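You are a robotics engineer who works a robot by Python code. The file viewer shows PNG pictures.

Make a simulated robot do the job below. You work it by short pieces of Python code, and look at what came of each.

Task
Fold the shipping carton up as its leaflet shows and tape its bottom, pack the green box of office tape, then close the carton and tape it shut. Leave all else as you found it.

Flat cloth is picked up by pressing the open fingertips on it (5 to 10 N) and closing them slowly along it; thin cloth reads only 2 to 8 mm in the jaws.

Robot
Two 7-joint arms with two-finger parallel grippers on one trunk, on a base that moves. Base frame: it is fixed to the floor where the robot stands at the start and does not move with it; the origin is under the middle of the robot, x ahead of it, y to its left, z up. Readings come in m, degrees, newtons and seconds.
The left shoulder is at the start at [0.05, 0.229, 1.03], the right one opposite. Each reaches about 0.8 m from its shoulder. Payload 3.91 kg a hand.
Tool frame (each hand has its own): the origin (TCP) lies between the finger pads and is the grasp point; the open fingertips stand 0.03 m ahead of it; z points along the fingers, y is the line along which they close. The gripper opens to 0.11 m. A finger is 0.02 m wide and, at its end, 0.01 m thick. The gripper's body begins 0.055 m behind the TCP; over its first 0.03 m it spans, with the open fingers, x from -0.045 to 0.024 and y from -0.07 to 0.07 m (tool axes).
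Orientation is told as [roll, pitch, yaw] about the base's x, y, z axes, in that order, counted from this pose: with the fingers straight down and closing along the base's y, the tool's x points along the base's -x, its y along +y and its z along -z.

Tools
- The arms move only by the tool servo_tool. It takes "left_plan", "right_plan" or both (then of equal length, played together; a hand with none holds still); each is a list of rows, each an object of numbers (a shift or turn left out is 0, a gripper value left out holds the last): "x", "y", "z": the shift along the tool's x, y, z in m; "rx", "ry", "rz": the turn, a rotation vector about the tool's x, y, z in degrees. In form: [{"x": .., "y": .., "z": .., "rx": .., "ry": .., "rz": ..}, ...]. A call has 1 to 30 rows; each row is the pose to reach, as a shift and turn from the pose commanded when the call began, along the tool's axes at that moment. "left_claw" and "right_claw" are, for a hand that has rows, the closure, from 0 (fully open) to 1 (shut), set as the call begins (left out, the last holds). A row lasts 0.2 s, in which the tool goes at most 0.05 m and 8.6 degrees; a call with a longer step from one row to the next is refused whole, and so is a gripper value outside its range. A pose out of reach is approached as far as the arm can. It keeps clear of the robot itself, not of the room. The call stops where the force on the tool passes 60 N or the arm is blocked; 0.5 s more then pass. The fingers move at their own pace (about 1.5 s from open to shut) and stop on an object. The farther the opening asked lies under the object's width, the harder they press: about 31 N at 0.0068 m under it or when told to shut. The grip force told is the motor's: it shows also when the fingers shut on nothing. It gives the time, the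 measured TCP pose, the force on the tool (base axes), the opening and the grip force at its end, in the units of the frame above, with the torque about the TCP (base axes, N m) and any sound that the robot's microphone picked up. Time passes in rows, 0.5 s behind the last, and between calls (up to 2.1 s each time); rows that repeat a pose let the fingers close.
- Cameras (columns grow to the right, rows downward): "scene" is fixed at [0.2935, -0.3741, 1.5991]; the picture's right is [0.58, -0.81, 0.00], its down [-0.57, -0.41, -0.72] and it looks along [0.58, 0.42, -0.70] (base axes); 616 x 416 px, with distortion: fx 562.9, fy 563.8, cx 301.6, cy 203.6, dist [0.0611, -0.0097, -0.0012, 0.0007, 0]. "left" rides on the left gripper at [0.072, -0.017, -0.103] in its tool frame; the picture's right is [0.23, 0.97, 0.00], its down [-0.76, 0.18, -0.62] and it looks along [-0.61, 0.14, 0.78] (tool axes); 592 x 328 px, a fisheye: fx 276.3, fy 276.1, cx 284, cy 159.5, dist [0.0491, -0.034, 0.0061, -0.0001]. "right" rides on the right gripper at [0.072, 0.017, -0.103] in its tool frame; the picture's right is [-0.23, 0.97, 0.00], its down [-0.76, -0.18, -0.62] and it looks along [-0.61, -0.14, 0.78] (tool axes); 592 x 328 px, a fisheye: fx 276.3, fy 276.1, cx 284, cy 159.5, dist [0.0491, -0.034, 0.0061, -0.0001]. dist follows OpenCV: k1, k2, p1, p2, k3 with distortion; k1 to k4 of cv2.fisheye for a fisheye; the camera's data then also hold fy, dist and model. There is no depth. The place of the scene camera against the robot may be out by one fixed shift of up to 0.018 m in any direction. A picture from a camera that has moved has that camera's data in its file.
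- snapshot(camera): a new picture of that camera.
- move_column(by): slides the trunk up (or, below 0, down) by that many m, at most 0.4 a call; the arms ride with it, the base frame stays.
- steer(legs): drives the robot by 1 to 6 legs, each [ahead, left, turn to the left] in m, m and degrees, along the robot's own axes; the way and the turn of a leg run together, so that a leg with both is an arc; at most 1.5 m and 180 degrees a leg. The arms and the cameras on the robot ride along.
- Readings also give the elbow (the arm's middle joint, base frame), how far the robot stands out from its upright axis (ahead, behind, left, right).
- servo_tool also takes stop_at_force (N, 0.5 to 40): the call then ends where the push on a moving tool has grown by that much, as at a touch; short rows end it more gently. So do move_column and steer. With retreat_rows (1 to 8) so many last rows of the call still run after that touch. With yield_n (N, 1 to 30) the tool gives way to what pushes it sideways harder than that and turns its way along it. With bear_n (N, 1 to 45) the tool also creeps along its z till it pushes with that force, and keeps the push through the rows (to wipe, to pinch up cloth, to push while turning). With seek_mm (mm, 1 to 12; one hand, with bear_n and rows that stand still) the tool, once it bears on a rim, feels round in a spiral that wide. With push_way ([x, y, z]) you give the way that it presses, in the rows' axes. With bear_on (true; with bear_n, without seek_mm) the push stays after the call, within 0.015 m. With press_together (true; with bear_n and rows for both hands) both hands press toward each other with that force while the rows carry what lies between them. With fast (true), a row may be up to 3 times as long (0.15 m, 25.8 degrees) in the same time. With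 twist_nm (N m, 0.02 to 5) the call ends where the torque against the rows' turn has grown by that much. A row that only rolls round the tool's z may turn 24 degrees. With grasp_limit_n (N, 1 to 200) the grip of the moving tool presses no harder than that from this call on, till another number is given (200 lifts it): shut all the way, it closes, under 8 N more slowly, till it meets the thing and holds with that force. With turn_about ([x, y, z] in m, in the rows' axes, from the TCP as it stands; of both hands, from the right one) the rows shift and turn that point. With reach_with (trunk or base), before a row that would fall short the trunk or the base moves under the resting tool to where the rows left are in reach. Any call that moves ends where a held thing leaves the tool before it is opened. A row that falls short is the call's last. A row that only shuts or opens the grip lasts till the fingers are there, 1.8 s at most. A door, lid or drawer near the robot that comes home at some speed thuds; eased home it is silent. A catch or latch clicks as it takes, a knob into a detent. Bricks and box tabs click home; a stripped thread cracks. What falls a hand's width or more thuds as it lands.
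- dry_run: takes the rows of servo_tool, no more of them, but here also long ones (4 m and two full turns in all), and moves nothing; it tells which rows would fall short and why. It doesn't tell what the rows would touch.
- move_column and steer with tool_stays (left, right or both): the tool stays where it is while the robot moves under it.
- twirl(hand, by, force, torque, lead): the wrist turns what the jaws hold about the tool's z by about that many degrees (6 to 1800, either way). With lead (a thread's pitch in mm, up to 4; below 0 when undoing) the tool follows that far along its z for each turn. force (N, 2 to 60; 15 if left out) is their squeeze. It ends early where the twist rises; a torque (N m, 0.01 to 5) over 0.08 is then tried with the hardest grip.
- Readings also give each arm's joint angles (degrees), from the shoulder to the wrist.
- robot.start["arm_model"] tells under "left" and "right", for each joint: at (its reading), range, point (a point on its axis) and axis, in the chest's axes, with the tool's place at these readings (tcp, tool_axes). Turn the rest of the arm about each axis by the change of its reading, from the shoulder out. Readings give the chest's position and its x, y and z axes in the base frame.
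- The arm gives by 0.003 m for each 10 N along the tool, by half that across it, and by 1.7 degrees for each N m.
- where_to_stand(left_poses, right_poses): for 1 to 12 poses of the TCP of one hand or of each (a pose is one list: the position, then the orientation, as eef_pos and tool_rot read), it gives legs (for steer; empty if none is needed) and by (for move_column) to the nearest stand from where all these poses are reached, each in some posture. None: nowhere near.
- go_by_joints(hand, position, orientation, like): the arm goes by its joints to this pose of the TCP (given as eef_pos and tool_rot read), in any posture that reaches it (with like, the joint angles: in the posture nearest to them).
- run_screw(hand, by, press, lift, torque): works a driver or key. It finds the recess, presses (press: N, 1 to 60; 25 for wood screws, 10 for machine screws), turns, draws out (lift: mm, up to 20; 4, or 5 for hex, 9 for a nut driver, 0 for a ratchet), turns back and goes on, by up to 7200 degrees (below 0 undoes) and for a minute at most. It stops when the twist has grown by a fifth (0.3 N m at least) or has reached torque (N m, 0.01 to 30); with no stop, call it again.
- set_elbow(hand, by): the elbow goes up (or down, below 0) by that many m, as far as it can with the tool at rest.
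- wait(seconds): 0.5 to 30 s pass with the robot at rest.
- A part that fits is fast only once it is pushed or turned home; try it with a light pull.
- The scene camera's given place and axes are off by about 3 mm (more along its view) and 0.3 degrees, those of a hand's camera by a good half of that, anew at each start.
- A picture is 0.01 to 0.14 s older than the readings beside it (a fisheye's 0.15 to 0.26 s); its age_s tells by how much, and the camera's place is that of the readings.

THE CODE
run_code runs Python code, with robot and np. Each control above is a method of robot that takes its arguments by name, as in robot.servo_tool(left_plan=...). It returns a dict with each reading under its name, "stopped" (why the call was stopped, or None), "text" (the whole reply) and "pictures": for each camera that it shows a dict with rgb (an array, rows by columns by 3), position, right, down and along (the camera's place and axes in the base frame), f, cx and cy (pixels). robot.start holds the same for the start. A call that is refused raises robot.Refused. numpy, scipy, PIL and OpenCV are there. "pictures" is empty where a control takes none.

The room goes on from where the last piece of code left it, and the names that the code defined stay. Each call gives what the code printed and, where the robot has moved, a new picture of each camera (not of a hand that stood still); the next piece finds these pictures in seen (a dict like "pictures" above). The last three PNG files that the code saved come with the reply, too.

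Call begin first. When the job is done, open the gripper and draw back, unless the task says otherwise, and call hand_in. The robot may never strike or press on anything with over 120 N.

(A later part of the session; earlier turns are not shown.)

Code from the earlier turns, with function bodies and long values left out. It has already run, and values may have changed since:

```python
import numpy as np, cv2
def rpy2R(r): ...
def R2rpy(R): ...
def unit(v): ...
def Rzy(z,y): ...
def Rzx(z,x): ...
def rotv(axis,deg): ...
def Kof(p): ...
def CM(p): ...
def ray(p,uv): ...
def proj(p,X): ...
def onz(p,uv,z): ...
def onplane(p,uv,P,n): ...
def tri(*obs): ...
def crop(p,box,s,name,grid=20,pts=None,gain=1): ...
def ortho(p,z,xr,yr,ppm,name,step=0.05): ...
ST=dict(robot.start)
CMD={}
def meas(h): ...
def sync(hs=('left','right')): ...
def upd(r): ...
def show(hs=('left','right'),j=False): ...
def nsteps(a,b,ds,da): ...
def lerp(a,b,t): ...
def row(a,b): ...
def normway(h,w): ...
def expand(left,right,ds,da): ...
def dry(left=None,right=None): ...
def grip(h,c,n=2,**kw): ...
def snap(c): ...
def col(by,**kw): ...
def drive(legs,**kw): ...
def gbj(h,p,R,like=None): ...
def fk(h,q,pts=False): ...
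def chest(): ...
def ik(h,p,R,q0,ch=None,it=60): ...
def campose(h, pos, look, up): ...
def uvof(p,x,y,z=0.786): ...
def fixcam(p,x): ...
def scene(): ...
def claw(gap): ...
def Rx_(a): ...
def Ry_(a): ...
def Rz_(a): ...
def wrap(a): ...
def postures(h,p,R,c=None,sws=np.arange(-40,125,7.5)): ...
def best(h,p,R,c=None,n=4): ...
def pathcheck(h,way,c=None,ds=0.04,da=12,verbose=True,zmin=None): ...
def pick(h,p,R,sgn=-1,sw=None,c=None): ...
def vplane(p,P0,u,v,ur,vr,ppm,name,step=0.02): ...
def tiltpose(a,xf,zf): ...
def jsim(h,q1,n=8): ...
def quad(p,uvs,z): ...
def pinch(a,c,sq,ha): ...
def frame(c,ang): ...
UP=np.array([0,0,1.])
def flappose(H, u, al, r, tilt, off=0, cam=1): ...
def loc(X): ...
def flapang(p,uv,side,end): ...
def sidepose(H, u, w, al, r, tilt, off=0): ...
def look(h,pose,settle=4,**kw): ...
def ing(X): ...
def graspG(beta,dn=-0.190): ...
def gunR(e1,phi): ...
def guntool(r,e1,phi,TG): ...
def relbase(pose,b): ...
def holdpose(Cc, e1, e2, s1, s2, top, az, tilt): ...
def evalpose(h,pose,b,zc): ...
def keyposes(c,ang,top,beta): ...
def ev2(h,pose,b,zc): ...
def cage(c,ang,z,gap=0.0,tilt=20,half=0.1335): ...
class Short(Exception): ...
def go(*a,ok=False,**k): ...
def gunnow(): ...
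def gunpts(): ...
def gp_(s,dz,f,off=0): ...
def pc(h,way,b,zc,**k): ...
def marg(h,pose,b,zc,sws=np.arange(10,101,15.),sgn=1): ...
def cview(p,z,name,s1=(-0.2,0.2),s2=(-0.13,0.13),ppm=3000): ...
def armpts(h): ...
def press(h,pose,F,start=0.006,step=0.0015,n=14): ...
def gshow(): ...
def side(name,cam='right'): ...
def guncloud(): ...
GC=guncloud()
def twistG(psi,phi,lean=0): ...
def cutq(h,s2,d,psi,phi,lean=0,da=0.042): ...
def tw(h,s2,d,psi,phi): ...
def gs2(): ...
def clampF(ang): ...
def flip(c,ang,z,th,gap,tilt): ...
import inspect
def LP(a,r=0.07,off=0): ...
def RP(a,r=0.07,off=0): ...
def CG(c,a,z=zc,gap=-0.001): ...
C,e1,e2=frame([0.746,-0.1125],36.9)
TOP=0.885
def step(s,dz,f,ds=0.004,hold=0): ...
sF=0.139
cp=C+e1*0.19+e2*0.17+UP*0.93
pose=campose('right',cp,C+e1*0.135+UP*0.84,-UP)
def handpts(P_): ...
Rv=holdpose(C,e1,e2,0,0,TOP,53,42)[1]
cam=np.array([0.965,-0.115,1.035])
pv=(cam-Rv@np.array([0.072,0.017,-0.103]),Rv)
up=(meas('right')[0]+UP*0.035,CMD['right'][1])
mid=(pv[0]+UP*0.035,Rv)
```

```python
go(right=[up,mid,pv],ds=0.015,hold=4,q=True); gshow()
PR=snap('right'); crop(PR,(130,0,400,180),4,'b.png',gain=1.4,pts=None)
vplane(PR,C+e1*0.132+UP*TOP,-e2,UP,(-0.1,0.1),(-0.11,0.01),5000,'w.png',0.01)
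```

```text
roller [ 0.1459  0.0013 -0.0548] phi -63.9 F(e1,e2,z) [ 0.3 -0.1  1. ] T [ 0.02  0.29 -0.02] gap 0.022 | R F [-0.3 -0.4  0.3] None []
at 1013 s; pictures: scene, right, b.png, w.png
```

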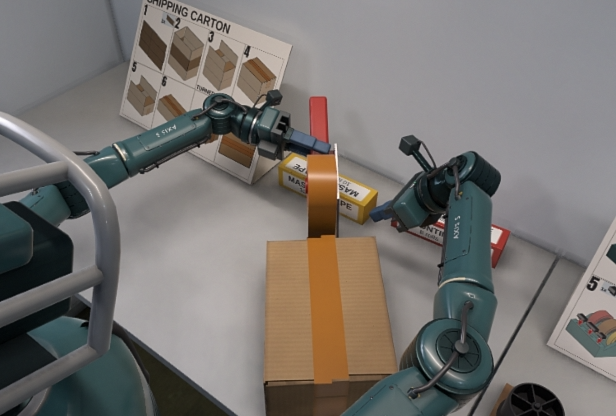

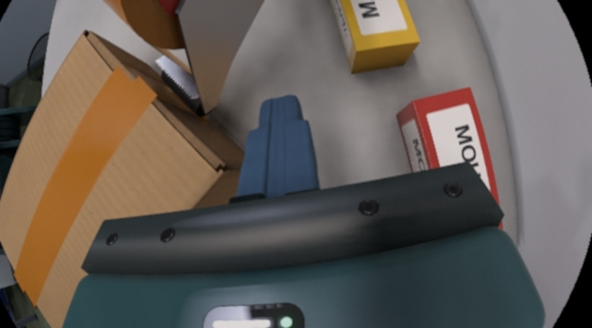

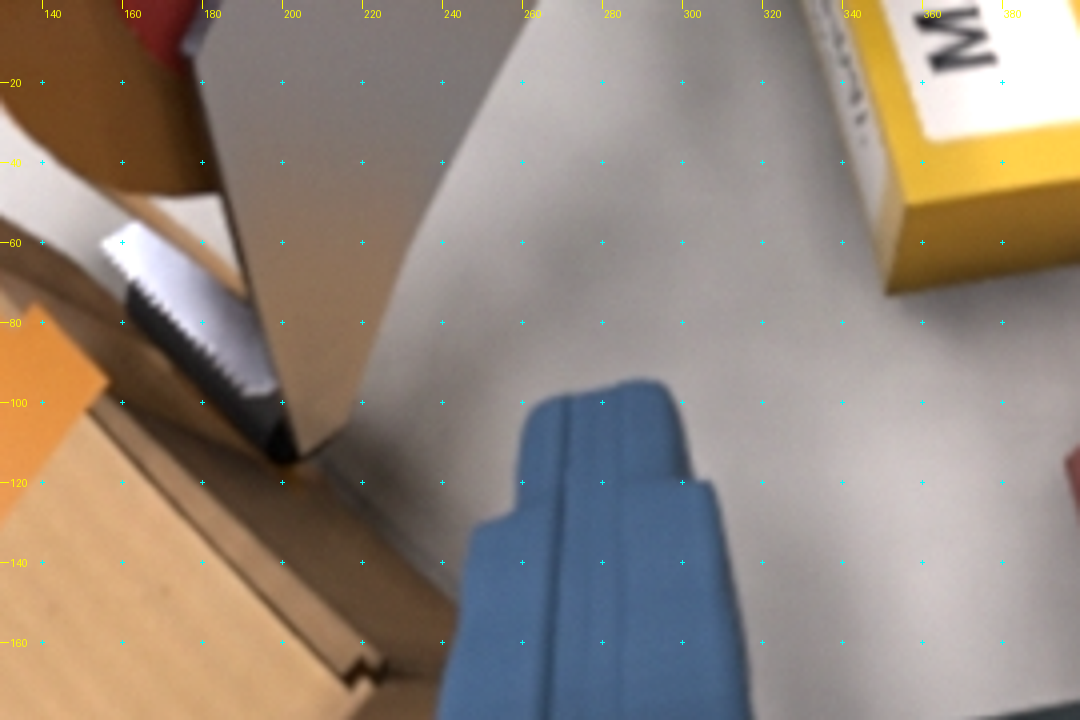

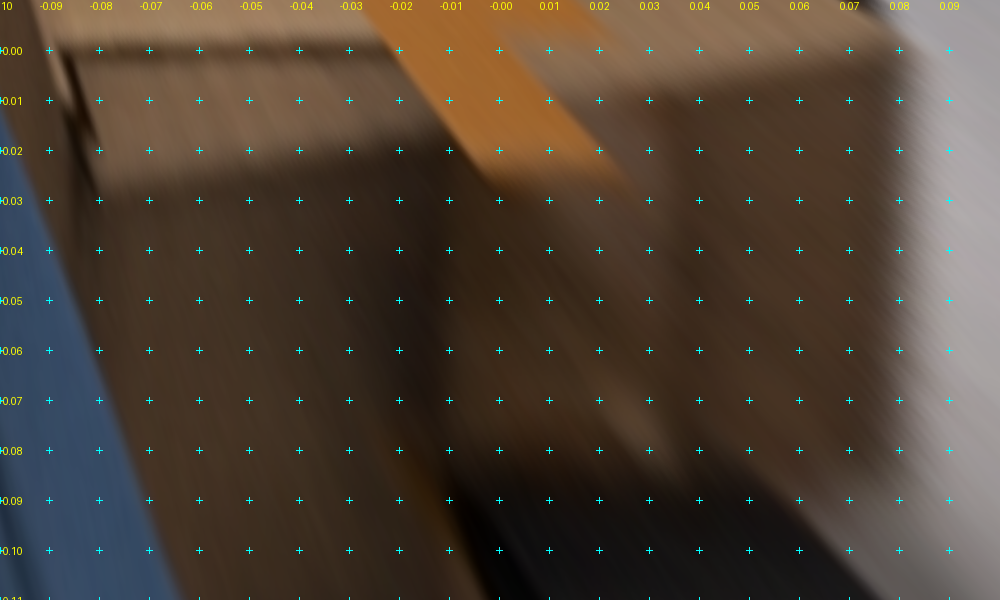

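```python
for s in (0.150,0.157,0.165):
    step(s,-0.054,-64,ds=0.003,hold=3)
go(left=(None,None),hold=3,q=True)
PR=snap('right'); crop(PR,(130,0,330,150),5,'b.png',gain=1.5)
```

```text
(0.15, -0.054, -64) roller [ 0.1516  0.0017 -0.056 ] phi -63.9 F(e1,e2,z) [0.2 0.3 1. ] T [ 0.04  0.28 -0.01] gap 0.022 | R F [-0.6  0.6  0.9] None []
(0.157, -0.054, -64) roller [ 0.158   0.0011 -0.0551] phi -63.8 F(e1,e2,z) [-0.4  0.2  0.4] T [0.04 0.34 0.01] gap 0.022 | R F [-0.6  0.1  0.5] None []
(0.165, -0.054, -64) roller [ 0.1669 -0.     -0.0556] phi -63.8 F(e1,e2,z) [-0.4  0.5 -0.5] T [0.02 0.28 0.02] gap 0.022 | R F [ 0.  -0.5 -0.2] None []
at 1019 s; pictures: scene, left, b.png
```

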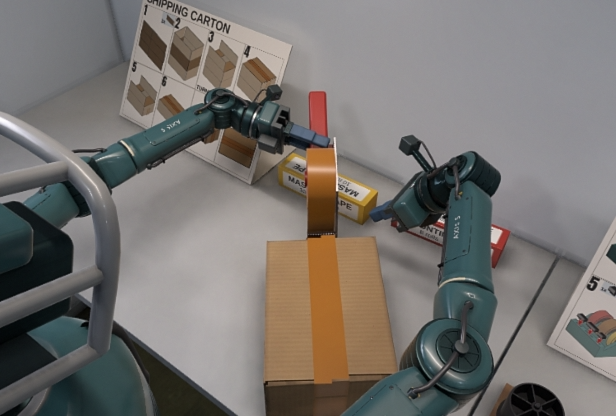

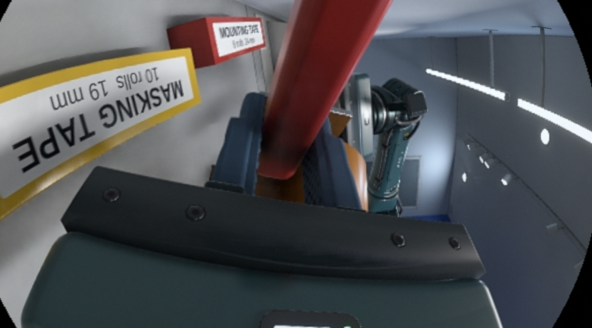

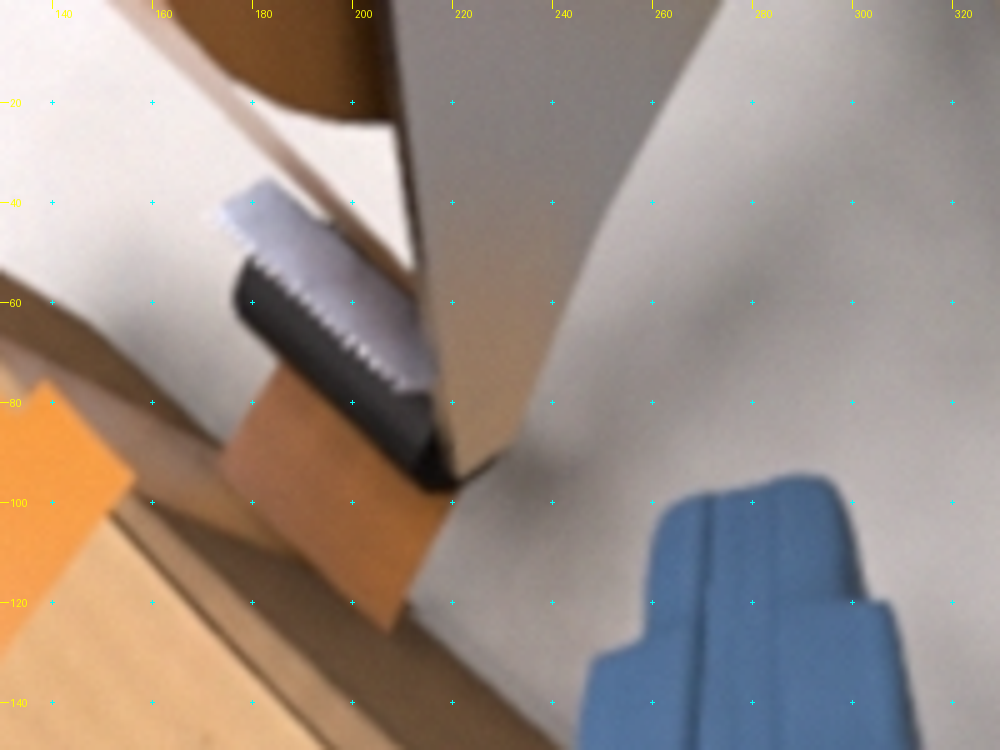

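```python
for sw in (0.128,0.131,0.134):
    for uv in [(173,92),(207.5,126)]:
        X=onplane(PR,uv,C+e1*sw,e1); print(sw,np.round(loc(X)-[0,0,TOP],4))
o,G=gunnow(); print(np.round(loc(o)-[0,0,TOP],4))
print(proj(PR,np.array([o+G@np.array([0,0,0.026]),o+G@np.array([0,0.012,0.024]),o+G@np.array([0.0273,-0.0099,-0.026])])))
# carton's far top edge
for uv in [(130,54),(150,67)]: print('bottom edge',np.round(loc(onz(PR,uv,0.780)),4))
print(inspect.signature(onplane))
```

```text
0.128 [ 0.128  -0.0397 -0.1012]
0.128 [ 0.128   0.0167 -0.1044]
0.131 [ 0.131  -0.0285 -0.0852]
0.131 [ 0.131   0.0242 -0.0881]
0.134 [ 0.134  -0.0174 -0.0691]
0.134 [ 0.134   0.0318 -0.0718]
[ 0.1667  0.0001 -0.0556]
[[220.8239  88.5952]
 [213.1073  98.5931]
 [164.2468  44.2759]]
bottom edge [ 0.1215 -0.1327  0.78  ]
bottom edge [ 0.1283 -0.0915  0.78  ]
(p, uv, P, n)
at 1019 s; pictures: none, as the robot has not moved
```

```python
PR0=PR
step(0.176,-0.054,-64,ds=0.003,hold=5)
PR=snap('right'); crop(PR,(130,0,330,150),5,'b.png',gain=1.5)
```

```text
(0.176, -0.054, -64) roller [ 0.1767  0.0006 -0.056 ] phi -63.8 F(e1,e2,z) [ 1.3 -0.   0.2] T [0.03 0.34 0.02] gap 0.022 | R F [-0.5 -0.1  0.3] None []
at 1021 s; pictures: scene, left, b.png
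```

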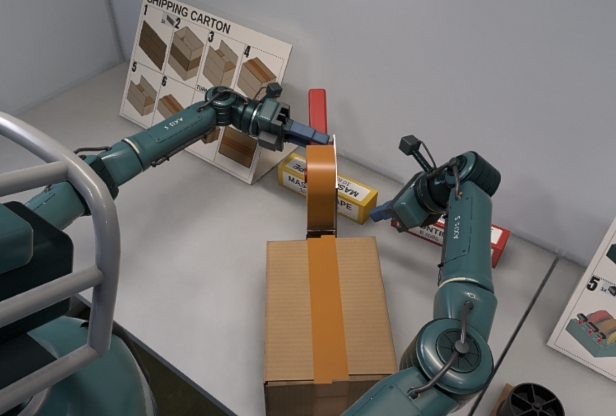

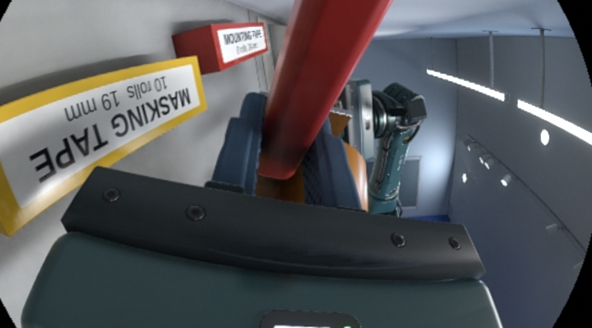

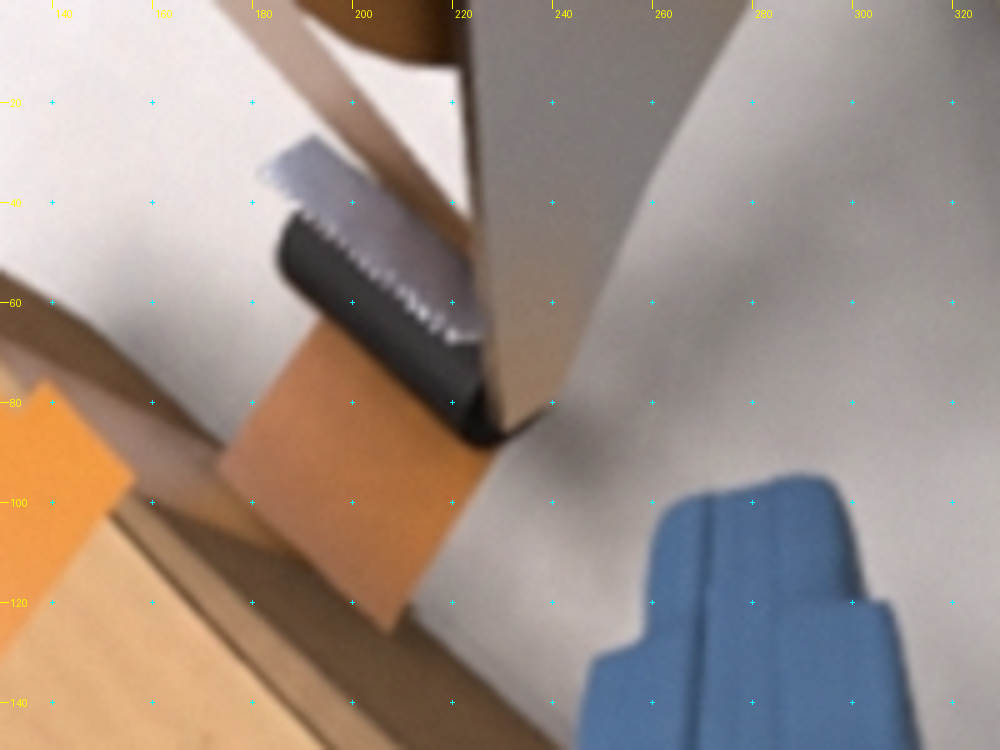

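```python
PR1=PR
cam2=np.array([0.955,-0.175,1.02]); pv2=(cam2-Rv@np.array([0.072,0.017,-0.103]),Rv)
print(np.round([loc(x) for x in handpts(pv2)],3)[[0,2,4,8,9]])
r=dry(right=[pv2])
if 'every row' in r['text']:
    PR2=look('right',pv2,ds=0.015); crop(PR2,(130,0,330,150),5,'b.png',gain=1.5)
for s2 in (0.022,0.026,0.03):
    print(s2,[np.round(loc(onplane(PR1,uv,C+e2*s2,e2))-[0,0,TOP],4) for uv in [(229,91),(207.5,126),(224.5,81)]])
print(cutq(0.046,0.005,0.08,66,-35),cutq(0.047,0,0.075,55,-38))
```

```text
[[0.027 0.167 0.906]
 [0.139 0.251 0.906]
 [0.058 0.126 0.952]
 [0.137 0.137 0.873]
 [0.13  0.175 1.02 ]]
every row is in reach
0.022 [array([ 0.1691,  0.022 , -0.0784]), array([ 0.1301,  0.022 , -0.0929]), array([ 0.1732,  0.022 , -0.0594])]
0.026 [array([ 0.1693,  0.026 , -0.0703]), array([ 0.1317,  0.026 , -0.0843]), array([ 0.1732,  0.026 , -0.0519])]
0.03 [array([ 0.1695,  0.03  , -0.0622]), array([ 0.1333,  0.03  , -0.0756]), array([ 0.1733,  0.03  , -0.0445])]
(np.float64(0.011724773042560466), np.float64(10.801641881097446), np.float64(-0.0273009786486998), np.float64(0.022309749538722515)) (np.float64(0.013978543904579744), np.float64(-11.889225556880668), np.float64(-0.02259900999382176), np.float64(0.023195119887806783))
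at 1023 s; pictures: scene, right, b.png
```

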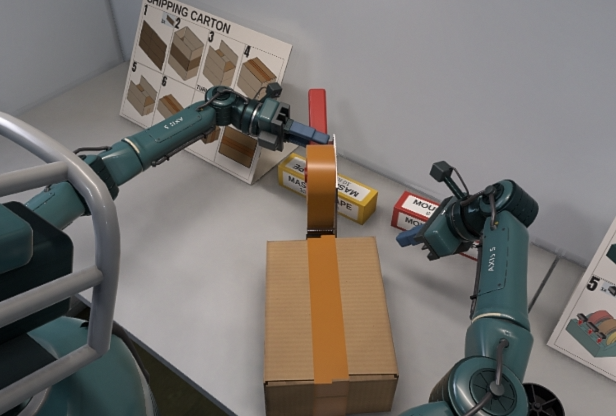

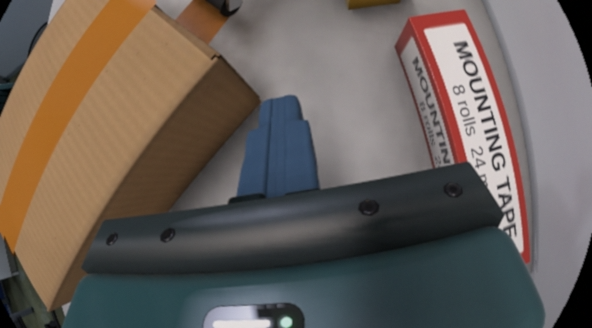

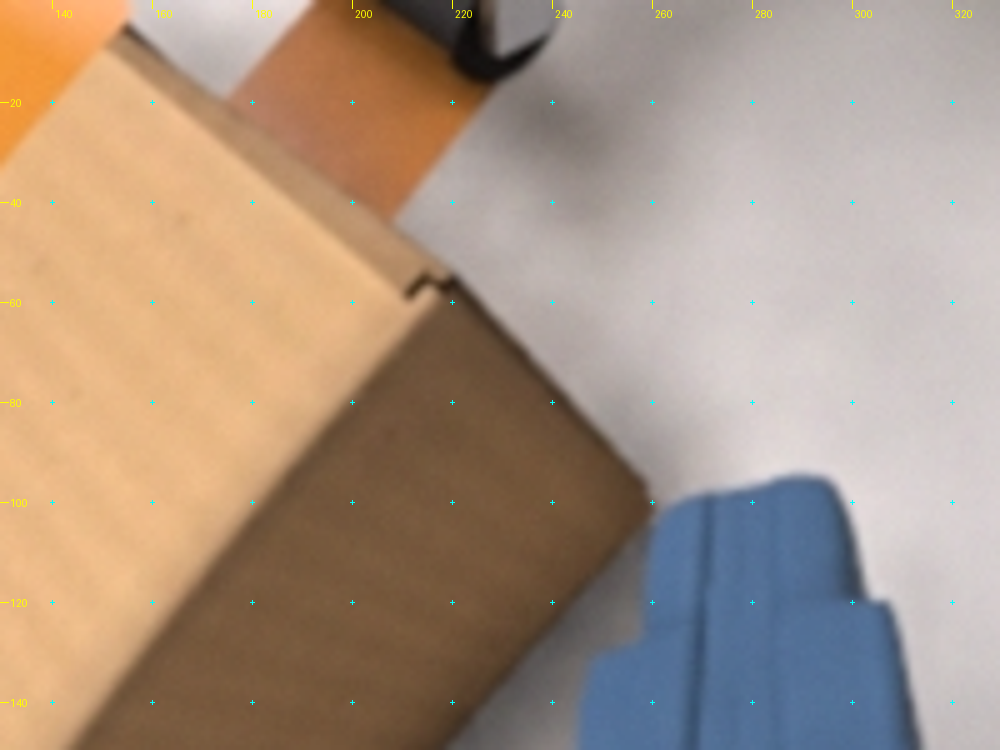

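```python
def ray(p,uv):
    X=onz(p,uv,0.8); return unit(X-np.array(p['position']))
c2=np.array(PR2['position']); n2=np.cross(ray(PR2,(228,16)),ray(PR2,(208,43.5))); n2=unit(n2)
for uv in [(229,91),(207.5,126)]:
    print(np.round(loc(onplane(PR1,uv,c2,n2))-[0,0,TOP],4))
n2=unit(np.cross(ray(PR2,(192.5,0)),ray(PR2,(175,19.5))))
for uv in [(193.5,62),(173,92)]:
    print('left',np.round(loc(onplane(PR1,uv,c2,n2))-[0,0,TOP],4))
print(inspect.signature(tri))
print('corner',tri([PR1,PR2],[(221,167),(220,55)]) if True else '')
```

```text
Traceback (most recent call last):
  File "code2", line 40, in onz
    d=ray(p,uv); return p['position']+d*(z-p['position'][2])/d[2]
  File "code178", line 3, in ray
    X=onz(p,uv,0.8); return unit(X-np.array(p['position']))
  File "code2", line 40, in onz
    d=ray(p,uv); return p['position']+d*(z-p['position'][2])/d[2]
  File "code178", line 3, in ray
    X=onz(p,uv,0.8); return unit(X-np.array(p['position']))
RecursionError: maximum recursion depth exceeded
at 1023 s; pictures: none, as the robot has not moved
```

```python
import linecache
L=linecache.getlines('code2'); print(''.join(L[:70]))
import gc,types
old=[o for o in gc.get_objects() if isinstance(o,types.FunctionType) and o.__name__=='ray']
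print([(o.__code__.co_filename) for o in old])
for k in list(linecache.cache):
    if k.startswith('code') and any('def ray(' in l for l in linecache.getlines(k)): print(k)
```

```text
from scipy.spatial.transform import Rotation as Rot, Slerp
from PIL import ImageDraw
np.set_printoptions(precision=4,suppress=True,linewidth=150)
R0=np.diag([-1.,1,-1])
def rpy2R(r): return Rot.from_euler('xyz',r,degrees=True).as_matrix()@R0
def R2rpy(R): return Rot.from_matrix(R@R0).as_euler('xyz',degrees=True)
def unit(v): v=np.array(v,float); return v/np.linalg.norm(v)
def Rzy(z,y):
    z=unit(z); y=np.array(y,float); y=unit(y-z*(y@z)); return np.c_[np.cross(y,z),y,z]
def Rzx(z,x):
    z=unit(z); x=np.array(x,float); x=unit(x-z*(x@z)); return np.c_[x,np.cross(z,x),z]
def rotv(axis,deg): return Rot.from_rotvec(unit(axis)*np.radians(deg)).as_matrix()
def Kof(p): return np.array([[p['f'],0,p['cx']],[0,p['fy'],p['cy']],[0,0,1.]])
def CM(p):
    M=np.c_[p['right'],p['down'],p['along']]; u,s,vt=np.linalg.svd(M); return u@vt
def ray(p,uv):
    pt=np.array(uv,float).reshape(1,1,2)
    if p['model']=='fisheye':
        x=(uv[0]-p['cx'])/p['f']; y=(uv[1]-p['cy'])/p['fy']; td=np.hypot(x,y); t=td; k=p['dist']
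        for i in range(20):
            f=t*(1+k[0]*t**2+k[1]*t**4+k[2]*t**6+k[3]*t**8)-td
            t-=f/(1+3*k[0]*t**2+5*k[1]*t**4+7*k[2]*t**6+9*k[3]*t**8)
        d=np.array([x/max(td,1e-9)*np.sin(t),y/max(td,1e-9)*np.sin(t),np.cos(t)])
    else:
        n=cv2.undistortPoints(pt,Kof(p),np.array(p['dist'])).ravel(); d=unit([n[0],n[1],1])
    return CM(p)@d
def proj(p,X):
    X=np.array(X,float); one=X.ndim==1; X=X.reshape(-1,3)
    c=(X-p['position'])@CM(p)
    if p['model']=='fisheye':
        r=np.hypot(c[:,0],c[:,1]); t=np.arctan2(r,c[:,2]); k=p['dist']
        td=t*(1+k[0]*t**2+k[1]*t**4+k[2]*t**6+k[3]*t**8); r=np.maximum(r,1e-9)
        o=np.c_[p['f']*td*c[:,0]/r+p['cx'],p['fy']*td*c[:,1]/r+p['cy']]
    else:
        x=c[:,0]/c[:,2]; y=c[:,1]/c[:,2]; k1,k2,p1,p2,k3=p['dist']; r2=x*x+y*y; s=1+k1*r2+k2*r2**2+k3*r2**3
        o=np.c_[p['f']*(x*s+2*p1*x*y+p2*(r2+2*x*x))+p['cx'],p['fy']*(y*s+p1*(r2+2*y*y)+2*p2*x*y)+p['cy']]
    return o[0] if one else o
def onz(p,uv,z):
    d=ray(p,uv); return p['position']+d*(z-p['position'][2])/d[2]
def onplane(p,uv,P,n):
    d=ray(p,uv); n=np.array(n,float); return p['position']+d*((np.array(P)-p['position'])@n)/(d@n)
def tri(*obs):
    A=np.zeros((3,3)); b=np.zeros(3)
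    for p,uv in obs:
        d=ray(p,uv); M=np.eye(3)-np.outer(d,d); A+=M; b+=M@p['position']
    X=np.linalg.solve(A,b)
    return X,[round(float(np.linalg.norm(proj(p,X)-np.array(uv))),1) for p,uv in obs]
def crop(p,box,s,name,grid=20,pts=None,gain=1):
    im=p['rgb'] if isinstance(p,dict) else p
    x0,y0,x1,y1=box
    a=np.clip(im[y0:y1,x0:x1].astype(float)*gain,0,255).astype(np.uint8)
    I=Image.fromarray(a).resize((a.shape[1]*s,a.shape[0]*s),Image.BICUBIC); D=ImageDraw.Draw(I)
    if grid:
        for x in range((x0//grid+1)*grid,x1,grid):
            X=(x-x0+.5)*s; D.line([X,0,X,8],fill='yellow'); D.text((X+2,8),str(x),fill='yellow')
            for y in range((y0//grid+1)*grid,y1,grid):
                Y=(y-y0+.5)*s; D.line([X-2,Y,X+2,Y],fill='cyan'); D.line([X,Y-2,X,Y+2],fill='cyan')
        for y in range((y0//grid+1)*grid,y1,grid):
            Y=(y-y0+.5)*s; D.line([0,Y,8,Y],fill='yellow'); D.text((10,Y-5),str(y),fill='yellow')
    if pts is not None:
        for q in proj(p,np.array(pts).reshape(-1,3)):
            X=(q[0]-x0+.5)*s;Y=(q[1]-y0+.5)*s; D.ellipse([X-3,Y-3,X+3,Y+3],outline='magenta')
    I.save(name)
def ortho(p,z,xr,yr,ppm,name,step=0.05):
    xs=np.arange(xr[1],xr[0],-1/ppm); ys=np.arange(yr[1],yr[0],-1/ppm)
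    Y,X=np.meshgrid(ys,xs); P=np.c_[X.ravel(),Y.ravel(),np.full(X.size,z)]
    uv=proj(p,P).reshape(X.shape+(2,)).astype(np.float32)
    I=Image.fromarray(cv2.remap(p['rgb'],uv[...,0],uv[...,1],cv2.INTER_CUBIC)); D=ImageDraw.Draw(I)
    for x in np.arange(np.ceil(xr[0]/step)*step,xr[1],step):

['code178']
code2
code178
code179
at 1023 s; pictures: none, as the robot has not moved
```

```python
L=linecache.getlines('code2'); i0=[i for i,l in enumerate(L) if l.startswith('def ray')][0]; i1=[i for i,l in enumerate(L) if l.startswith('def proj')][0]
exec(''.join(L[i0:i1]))
c2=np.array(PR2['position']); n2=unit(np.cross(ray(PR2,(228,16)),ray(PR2,(208,43.5))))
for uv in [(229,91),(207.5,126)]:
    print(np.round(loc(onplane(PR1,uv,c2,n2))-[0,0,TOP],4))
n2=unit(np.cross(ray(PR2,(192.5,0)),ray(PR2,(175,19.5))))
for uv in [(193.5,62),(173,92)]:
    print('left',np.round(loc(onplane(PR1,uv,c2,n2))-[0,0,TOP],4))
X,e=tri((PR1,(221,167)),(PR2,(220,55))); print('corner',np.round(loc(X)-[0,0,TOP],4),e)
X,e=tri((PR1,(230.5,86)),(PR2,(229,11))); print('plate tip',np.round(loc(X)-[0,0,TOP],4),e)
```

```text
[ 0.1693  0.027  -0.0683]
[ 0.1352  0.0349 -0.0651]
left [ 0.167  -0.0296 -0.0802]
left [ 0.1342 -0.0166 -0.0679]
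corner [ 0.1353  0.0873 -0.0059] [2.3, 2.4]
plate tip [ 0.1734  0.0276 -0.0631] [0.1, 0.1]
at 1023 s; pictures: none, as the robot has not moved
```

```python
Rw=holdpose(C,e1,e2,0,0,TOP,10,20)[1]
pw=(C+e1*0.20+e2*0.135+UP*0.905,Rw)
print(np.round([loc(x) for x in handpts(pw)],3)); print(np.round(handpts(pw),3))
m1=(CMD['right'][0]+UP*0.03,Rw)
r=dry(right=[m1,pw])
```

```text
[[0.128 0.077 0.941]
 [0.106 0.081 1.002]
 [0.152 0.215 0.941]
 [0.13  0.218 1.002]
 [0.192 0.065 0.965]
 [0.17  0.069 1.026]
 [0.216 0.203 0.965]
 [0.194 0.207 1.026]
 [0.21  0.133 0.877]
 [0.235 0.146 1.026]
 [0.133 0.147 1.093]]
[[ 0.894 -0.097  0.941]
 [ 0.879 -0.113  1.002]
 [ 0.996 -0.193  0.941]
 [ 0.981 -0.209  1.002]
 [ 0.938 -0.05   0.965]
 [ 0.923 -0.066  1.026]
 [ 1.041 -0.145  0.965]
 [ 1.025 -0.162  1.026]
 [ 0.994 -0.093  0.877]
 [ 1.022 -0.088  1.026]
 [ 0.94  -0.15   1.093]]
every row is in reach
at 1023 s; pictures: scene
```

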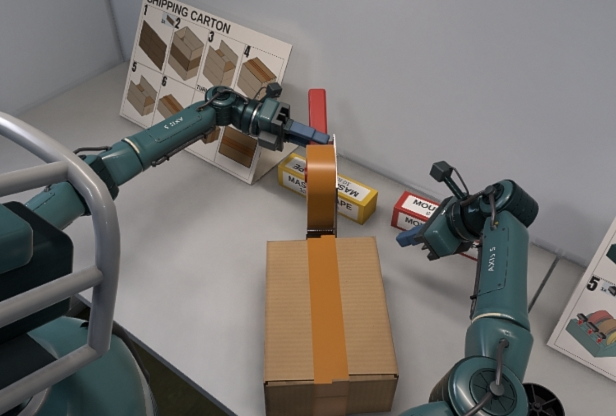

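```python
Rw=holdpose(C,e1,e2,0,0,TOP,25,22)[1]
pw=(C+e1*0.198+e2*0.142+UP*0.905,Rw)
print(np.round([loc(x) for x in handpts(pw)],3))
m1=(CMD['right'][0]+UP*0.03,Rw)
PR3=look('right',[m1,pw],ds=0.015); gshow()
crop(PR3,(80,40,300,220),5,'b.png',gain=1.6)
vplane(PR3,C+e1*0.133+UP*TOP,-e2,UP,(-0.1,0.1),(-0.11,0.01),5000,'w.png',0.01)
```

```text
[[0.112 0.105 0.939]
 [0.09  0.115 0.999]
 [0.171 0.232 0.939]
 [0.149 0.242 0.999]
 [0.17  0.078 0.965]
 [0.148 0.088 1.025]
 [0.229 0.205 0.965]
 [0.207 0.215 1.025]
 [0.208 0.137 0.877]
 [0.231 0.146 1.027]
 [0.13  0.174 1.09 ]]
roller [ 0.1762  0.0008 -0.0548] phi -64.3 F(e1,e2,z) [-1.2 -0.1  1.1] T [0.1  0.39 0.02] gap 0.022 | R F [0.8 0.3 0.2] None []
at 1026 s; pictures: scene, right, b.png, w.png
```

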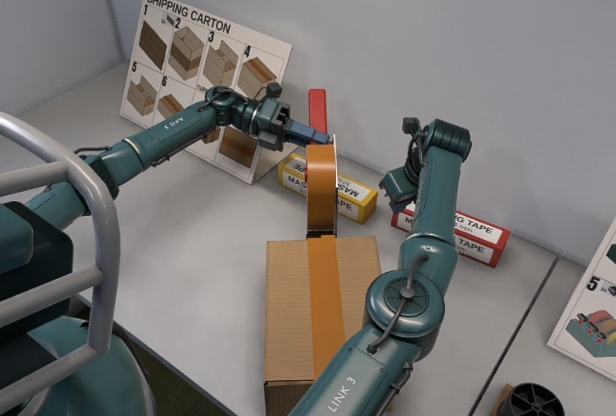

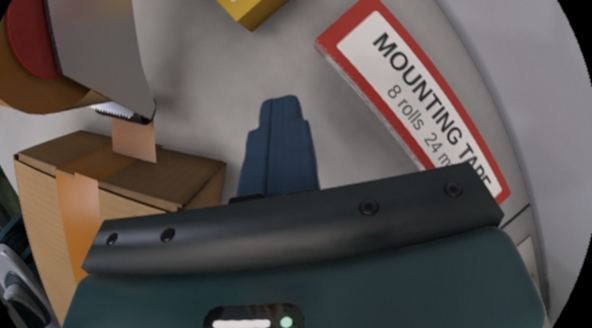

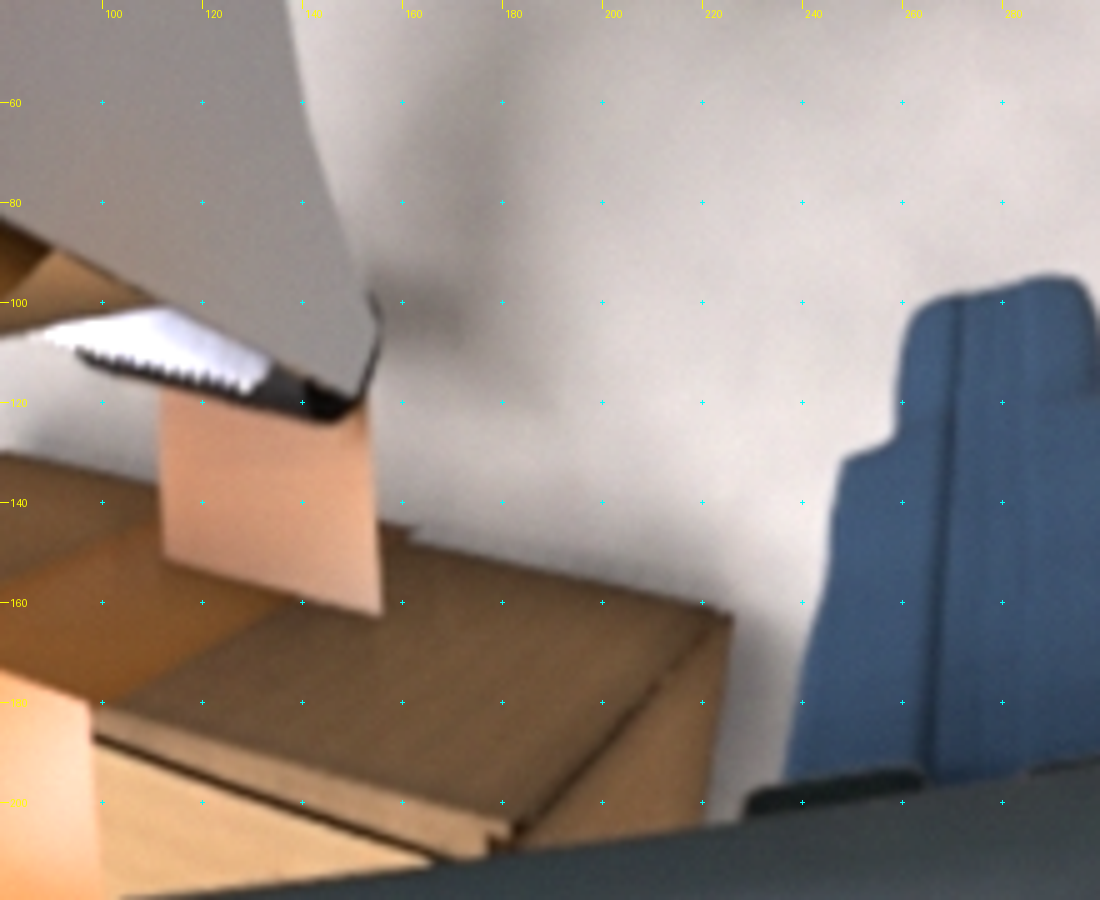

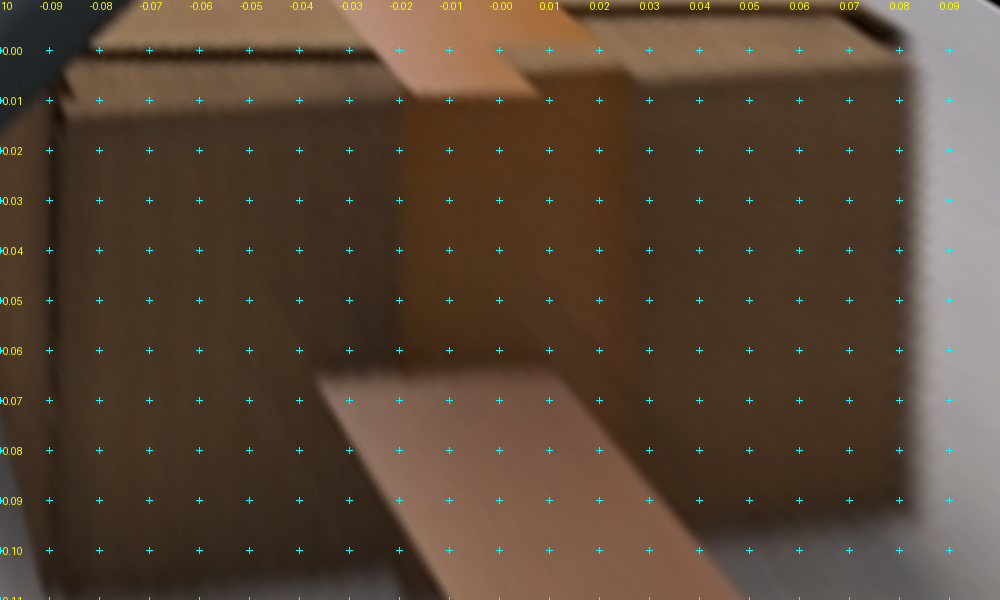

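```python
WALL=0.133; DA=0.065; SA=0.0125
res=[]
for h in np.arange(0.035,0.075,0.004):
  for s2 in np.arange(0,0.045,0.005):
    for psi in range(40,95,5):
      for phi in range(-50,10,5):
        d=0.084
        cl,b,off,tail=cutq(h,s2,d,psi,phi,da=DA)
        if cl>0.009 and b>12: res.append((h,s2,psi,phi,cl,b,off,tail))
res=np.array(res); print(len(res))
for lim in (0.024,0.028,0.035,0.05):
    r=res[np.abs(res[:,6])<lim]
    if len(r):
        r=r[np.argsort(r[:,7]+r[:,2]*0.0002)][:6]; print(lim); print(np.round(r,3))
```

```text
4474
0.024
[[  0.039   0.04   90.    -40.      0.013  89.315  -0.022   0.025]
 [  0.039   0.04   90.    -30.      0.013  99.315  -0.022   0.025]
 [  0.039   0.04   90.    -25.      0.013 104.315  -0.022   0.025]
 [  0.039   0.04   90.    -10.      0.013 119.315  -0.022   0.025]
 [  0.039   0.04   90.      0.      0.01  129.315  -0.022   0.025]
 [  0.039   0.04   90.    -45.      0.013  84.315  -0.022   0.025]]
0.028
[[  0.039   0.035  90.    -35.      0.013  93.041  -0.025   0.02 ]
 [  0.039   0.035  90.    -40.      0.013  88.041  -0.025   0.02 ]
 [  0.039   0.035  90.    -15.      0.013 113.041  -0.025   0.02 ]
 [  0.039   0.035  90.    -10.      0.013 118.041  -0.025   0.02 ]
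 [  0.039   0.035  90.     -5.      0.013 123.041  -0.025   0.02 ]
 [  0.039   0.035  90.      0.      0.01  128.041  -0.025   0.02 ]]
0.035
[[  0.039   0.025  90.    -45.      0.013  79.233  -0.032   0.008]
 [  0.039   0.025  90.    -35.      0.013  89.233  -0.032   0.008]
 [  0.039   0.025  90.    -15.      0.013 109.233  -0.032   0.008]
 [  0.039   0.025  90.    -30.      0.013  94.233  -0.032   0.008]
 [  0.039   0.025  90.     -5.      0.013 119.233  -0.032   0.008]
 [  0.039   0.025  90.      0.      0.01  124.233  -0.032   0.008]]
0.05
[[  0.043   0.015  90.      5.      0.011 122.007  -0.049  -0.007]
 [  0.043   0.015  90.    -15.      0.017 102.007  -0.049  -0.007]
 [  0.043   0.015  90.     -5.      0.016 112.007  -0.049  -0.007]
 [  0.043   0.015  90.    -40.      0.017  77.007  -0.049  -0.007]
 [  0.043   0.015  90.    -25.      0.017  92.007  -0.049  -0.007]
 [  0.043   0.015  90.    -35.      0.017  82.007  -0.049  -0.007]]
at 1026 s; pictures: none, as the robot has not moved
```

```python
keys=[(0.045,0.0,0.062,20,-48),(0.047,0.005,0.07,45,-48),(0.047,0.012,0.076,55,-40),(0.047,0.022,0.079,60,-38),(0.047,0.028,0.081,64,-36),(0.047,0.033,0.082,66,-35),(0.047,0.038,0.082,68,-33),(0.047,0.044,0.082,70,-32)]
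for k in keys:
    P_=tw(*k); G=twistG(k[3],k[4]); o=C+e1*(WALL+k[0])+e2*k[1]+UP*(TOP-k[2]); X=GC@G.T+o
    print(k,np.round(cutq(k[0],k[1]-SA,k[2],k[3],k[4],da=DA),3),'minz %.3f'%X[:,2].min(),'maxx %.3f'%X[:,0].max(),np.round(P_[0],3),'hand z %.3f'%handpts(P_)[:,2].min())
h4=holdpose(C,e1,e2,-0.09,0.062,TOP,80,48)
dry(right=[(CMD['right'][0]+UP*0.05+e2*0.02,Rw),(h4[0]+UP*0.06,h4[1]),h4])
dry(left=[tw(*k) for k in keys])
```

```text
(0.045, 0.0, 0.062, 20, -48) [  0.025 -77.783  -0.002   0.021] minz 0.811 maxx 0.974 [0.946 0.102 0.973] hand z 0.907
(0.047, 0.005, 0.07, 45, -48) [  0.02  -63.621  -0.018   0.016] minz 0.803 maxx 0.937 [0.9   0.113 0.965] hand z 0.899
(0.047, 0.012, 0.076, 55, -40) [  0.015 -35.097  -0.034   0.005] minz 0.797 maxx 0.927 [0.884 0.085 0.974] hand z 0.913
(0.047, 0.022, 0.079, 60, -38) [ 0.014 -1.096 -0.065 -0.02 ] minz 0.794 maxx 0.934 [0.882 0.07  0.974] hand z 0.915
(0.047, 0.028, 0.081, 64, -36) [ 0.013 34.17  -0.094 -0.046] minz 0.792 maxx 0.939 [0.88  0.057 0.976] hand z 0.918
(0.047, 0.033, 0.082, 66, -35) [ 0.012 57.575 -0.102 -0.052] minz 0.791 maxx 0.943 [0.881 0.049 0.976] hand z 0.919
(0.047, 0.038, 0.082, 68, -33) [ 0.011 77.247 -0.095 -0.043] minz 0.791 maxx 0.949 [0.883 0.038 0.979] hand z 0.924
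(0.047, 0.044, 0.082, 70, -32) [ 0.012 89.037 -0.073 -0.019] minz 0.791 maxx 0.954 [0.885 0.03  0.98 ] hand z 0.926
right hand would fall short: row 1 (row 1: joint 4 at its end (1 is at the shoulder); short by 0.019 m and 0.0 degrees; another posture of the arm reaches the last pose; with reach_with the robot looks for a place from which the rows are in reach)
every row is in reach
at 1026 s; pictures: scene
```

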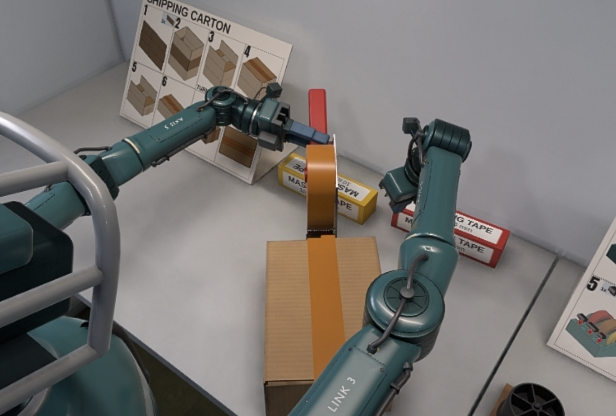

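```python
def Aof(h,s2,d,psi,phi,da=DA):
    G=twistG(psi,phi); return G.T@(-UP*da-(e1*h+e2*s2-UP*d))
print('before',np.round(Aof(0.046,0.005,0.08,66,-35,0.042),3))
res=[]
for h in np.arange(0.035,0.10,0.004):
  for s2 in np.arange(-0.05,0.021,0.005):
    for psi in range(40,100,5):
      for phi in range(-30,25,4):
        d=0.083
        A=Aof(h,s2,d,psi,phi); D=np.hypot(A[0],A[1])
        if D<0.037: continue
        cl,b,off,tail=cutq(h,s2,d,psi,phi,da=DA)
        if cl>0.008 and 11<b<25: res.append((h,s2,psi,phi,cl,b,off,tail,D))
res=np.array(res); print(len(res))
for psi in range(40,100,5):
    r=res[(res[:,2]==psi)&(np.abs(res[:,6])<0.030)]
    if len(r): print(np.round(r[np.argsort(r[:,7])][:2],3))
```

```text
before [ 0.033 -0.023 -0.044]
708
[[ 0.071 -0.03  75.    18.     0.01  11.515 -0.03   0.04   0.051]
 [ 0.071 -0.03  75.    22.     0.009 15.515 -0.03   0.04   0.051]]
[[ 0.059 -0.035 80.    22.     0.009 17.344 -0.027  0.034  0.048]
 [ 0.059 -0.035 80.    18.     0.009 13.344 -0.027  0.034  0.048]]
[[ 0.047 -0.03  85.     6.     0.009 11.093 -0.029  0.02   0.038]
 [ 0.051 -0.035 85.    22.     0.01  21.716 -0.028  0.027  0.043]]
[[ 0.043 -0.035 90.    10.     0.011 13.968 -0.028  0.021  0.039]
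 [ 0.043 -0.035 90.    14.     0.011 17.968 -0.028  0.021  0.039]]
[[ 0.039 -0.04  95.    14.     0.012 16.451 -0.026  0.022  0.041]
 [ 0.039 -0.04  95.    22.     0.012 24.451 -0.026  0.022  0.041]]
at 1026 s; pictures: none, as the robot has not moved
```

```python
keys=[(0.045,0.002,0.062,20,-50),(0.047,0.0,0.068,45,-48),(0.047,-0.008,0.074,65,-40),(0.046,-0.018,0.080,80,-28),(0.045,-0.022,0.082,87,-14),(0.045,-0.022,0.083,88,0),(0.045,-0.022,0.083,88,10),(0.045,-0.022,0.083,88,20)]
for k in keys:
    P_=tw(*k); G=twistG(k[3],k[4]); o=C+e1*(WALL+k[0])+e2*k[1]+UP*(TOP-k[2]); X=GC@G.T+o
    print(k,np.round(cutq(k[0],k[1]-SA,k[2],k[3],k[4],da=DA),3),'minz %.3f'%X[:,2].min(),'maxx %.3f'%X[:,0].max(),np.round(P_[0],3),'hand z %.3f'%handpts(P_)[:,2].min(),'wrist',np.round(loc(handpts(P_)[-1]),3))
h4=holdpose(C,e1,e2,-0.10,0.066,TOP,80,52)
RW=[(CMD['right'][0]+UP*0.03-e1*0.07+e2*0.02,Rw),(h4[0]+UP*0.06+e2*0.03,h4[1]),(h4[0]+UP*0.02,h4[1])]
dry(right=RW)
go(right=RW,ds=0.02,hold=1,q=True)
press('right',h4,8); gshow()
dry(left=[tw(*k) for k in keys]); show(j=True)
```

```text
(0.045, 0.002, 0.062, 20, -50) [  0.025 -79.611  -0.003   0.021] minz 0.811 maxx 0.977 [0.95  0.104 0.968] hand z 0.901 wrist [ 0.285 -0.245  1.018]
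(0.047, 0.0, 0.068, 45, -48) [  0.02  -68.393  -0.014   0.019] minz 0.805 maxx 0.934 [0.897 0.117 0.967] hand z 0.901 wrist [ 0.168 -0.264  1.018]
(0.047, -0.008, 0.074, 65, -40) [  0.016 -50.129  -0.022   0.018] minz 0.799 maxx 0.916 [0.855 0.097 0.976] hand z 0.915 wrist [ 0.066 -0.225  1.035]
(0.046, -0.018, 0.08, 80, -28) [  0.014 -30.4    -0.025   0.022] minz 0.793 maxx 0.926 [0.841 0.061 0.987] hand z 0.936 wrist [ 0.004 -0.149  1.055]
(0.045, -0.022, 0.082, 87, -14) [  0.016 -12.994  -0.027   0.022] minz 0.791 maxx 0.944 [0.857 0.02  0.995] hand z 0.958 wrist [-0.015 -0.068  1.069]
(0.045, -0.022, 0.083, 88, 0) [ 0.014  2.86  -0.027  0.022] minz 0.790 maxx 0.960 [ 0.884 -0.019  0.992] hand z 0.972 wrist [-0.018  0.001  1.069]
(0.045, -0.022, 0.083, 88, 10) [ 0.01  12.86  -0.027  0.022] minz 0.790 maxx 0.970 [ 0.902 -0.045  0.984] hand z 0.952 wrist [-0.02   0.047  1.06 ]
(0.045, -0.022, 0.083, 88, 20) [ 0.009 22.86  -0.027  0.022] minz 0.790 maxx 0.979 [ 0.92  -0.07   0.971] hand z 0.927 wrist [-0.021  0.091  1.042]
every row is in reach
r p [ 0.717  -0.2465  0.9114] r [0.3, 52.2, -63.2] F [0.0, -0.1, 8.8] T [0.15, 0.06, 0.0] gap 0.0003 g 1.0
roller [ 0.1755  0.0007 -0.0554] phi -64.3 F(e1,e2,z) [ 0.4 -0.1 -0.3] T [ 0.09  0.32 -0.03] gap 0.022 | R F [-0.1  0.1  8.8] None []
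every row is in reach
l p [1.0077 0.0951 0.9393] r [79.4, 23.6, -168.0] F [0.3, 0.3, -4.4] T [0.26, -0.2, -0.03] gap 0.022 g 30.8 J [76.2, 21.6, -60.3, 34.6, -39.4, 65.1, -16.4] el [0.6577, 0.3028, 0.968]
r p [ 0.717  -0.2465  0.9114] r [0.3, 52.2, -63.2] F [0.0, -0.1, 8.8] T [0.15, 0.06, 0.0] gap 0.0003 g 1.0 J [77.8, 62.8, -73.8, 94.5, -43.1, 90.5, -83.4] el [0.5154, -0.5136, 1.0012]
at 1036 s; pictures: scene, right
```

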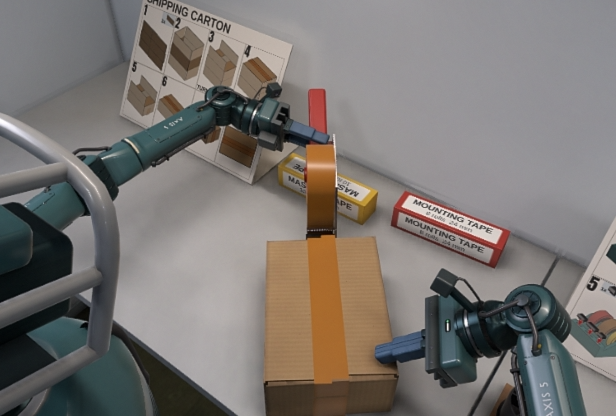

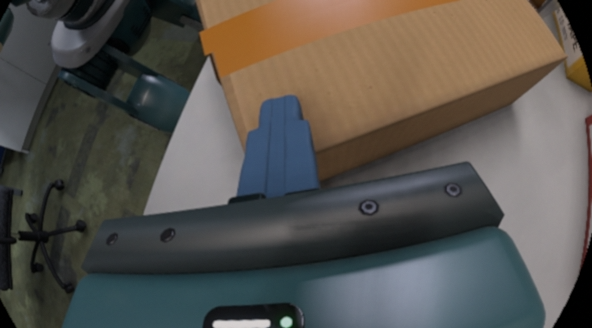

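```python
kcur=np.array([0.043,0.001,0.054,0,-64.])
def toK(k,n=None):
    global kcur
    k=np.array(k,float); n=n or int(max(2,np.ceil(np.abs(k[3:]-kcur[3:]).max()/3.0)))
    r=go(left=[tw(*(kcur+(k-kcur)*u)) for u in np.linspace(0,1,n+1)[1:]],ds=0.02,da=5,hold=1,q=True)
    kcur=k; print(k,end=' '); F=gs2(); return r,F
for k in keys[:3]:
    r,F=toK(k)
    if np.linalg.norm(F)>5 or 'snap' in r['text']: break
show(j=True)
```

```text
[  0.045   0.002   0.062  20.    -50.   ] [ 0.178  0.002 -0.063] F [0.3 0.3 0.8] [0.25, -0.11, -0.01] [0.2, 0.4, 8.4]
[  0.047   0.      0.068  45.    -48.   ] [ 0.179  0.001 -0.071] F [-0.1 -0.1 -0.5] [0.31, -0.02, -0.01] [-0.4, -0.7, 9.0]
[  0.047  -0.008   0.074  65.    -40.   ] [ 0.178 -0.009 -0.076] F [0.2 1.  0.1] [0.24, 0.11, -0.03] [0.2, -0.5, 9.0]
l p [0.854  0.0973 0.9746] r [65.0, 44.9, -111.5] F [0.8, -0.7, -4.0] T [0.24, 0.11, -0.03] gap 0.022 g 30.9 J [84.3, 41.5, -83.2, 123.5, -163.3, 81.1, 124.1] el [0.6149, 0.3976, 1.0051]
r p [ 0.717  -0.2462  0.9113] r [0.2, 52.4, -63.4] F [0.2, -0.5, 9.0] T [0.14, 0.05, -0.01] gap 0.0003 g 1.1 J [78.4, 62.9, -74.9, 94.5, -42.8, 90.2, -83.8] el [0.5178, -0.5137, 1.0019]
at 1042 s; pictures: scene, left
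```

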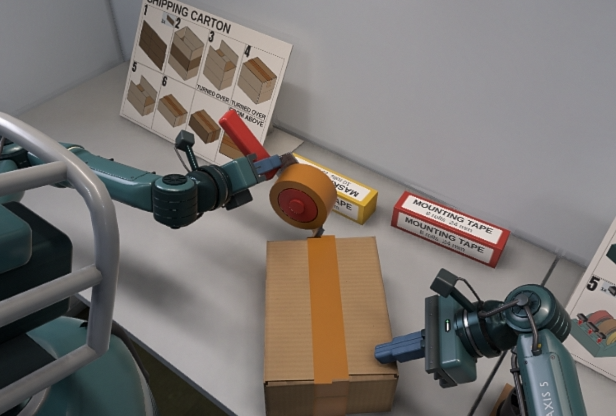

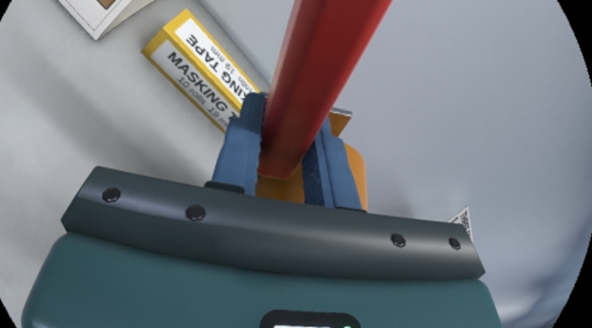

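```python
r=upd(robot.set_elbow(hand='left',by=0.12)); print(r['stopped'],[l for l in r['text'].split('\n') if 'heard' in l]); show(['left'],j=True); gs2()
dry(left=[tw(*k) for k in keys[3:]])
```

```text
None []
l p [0.8539 0.0973 0.975 ] r [65.2, 45.0, -111.3] F [0.4, 1.1, -3.8] T [0.22, 0.1, 0.01] gap 0.022 g 31.4 J [113.3, 37.7, -115.4, 123.5, -157.0, 73.0, 146.9] el [0.6069, 0.3827, 1.1221]
[ 0.179 -0.009 -0.075] F [ 1.  -0.6  0.3] [0.22, 0.1, 0.01] [-0.1, 0.8, 9.1]
every row is in reach
at 1044 s; pictures: scene
```

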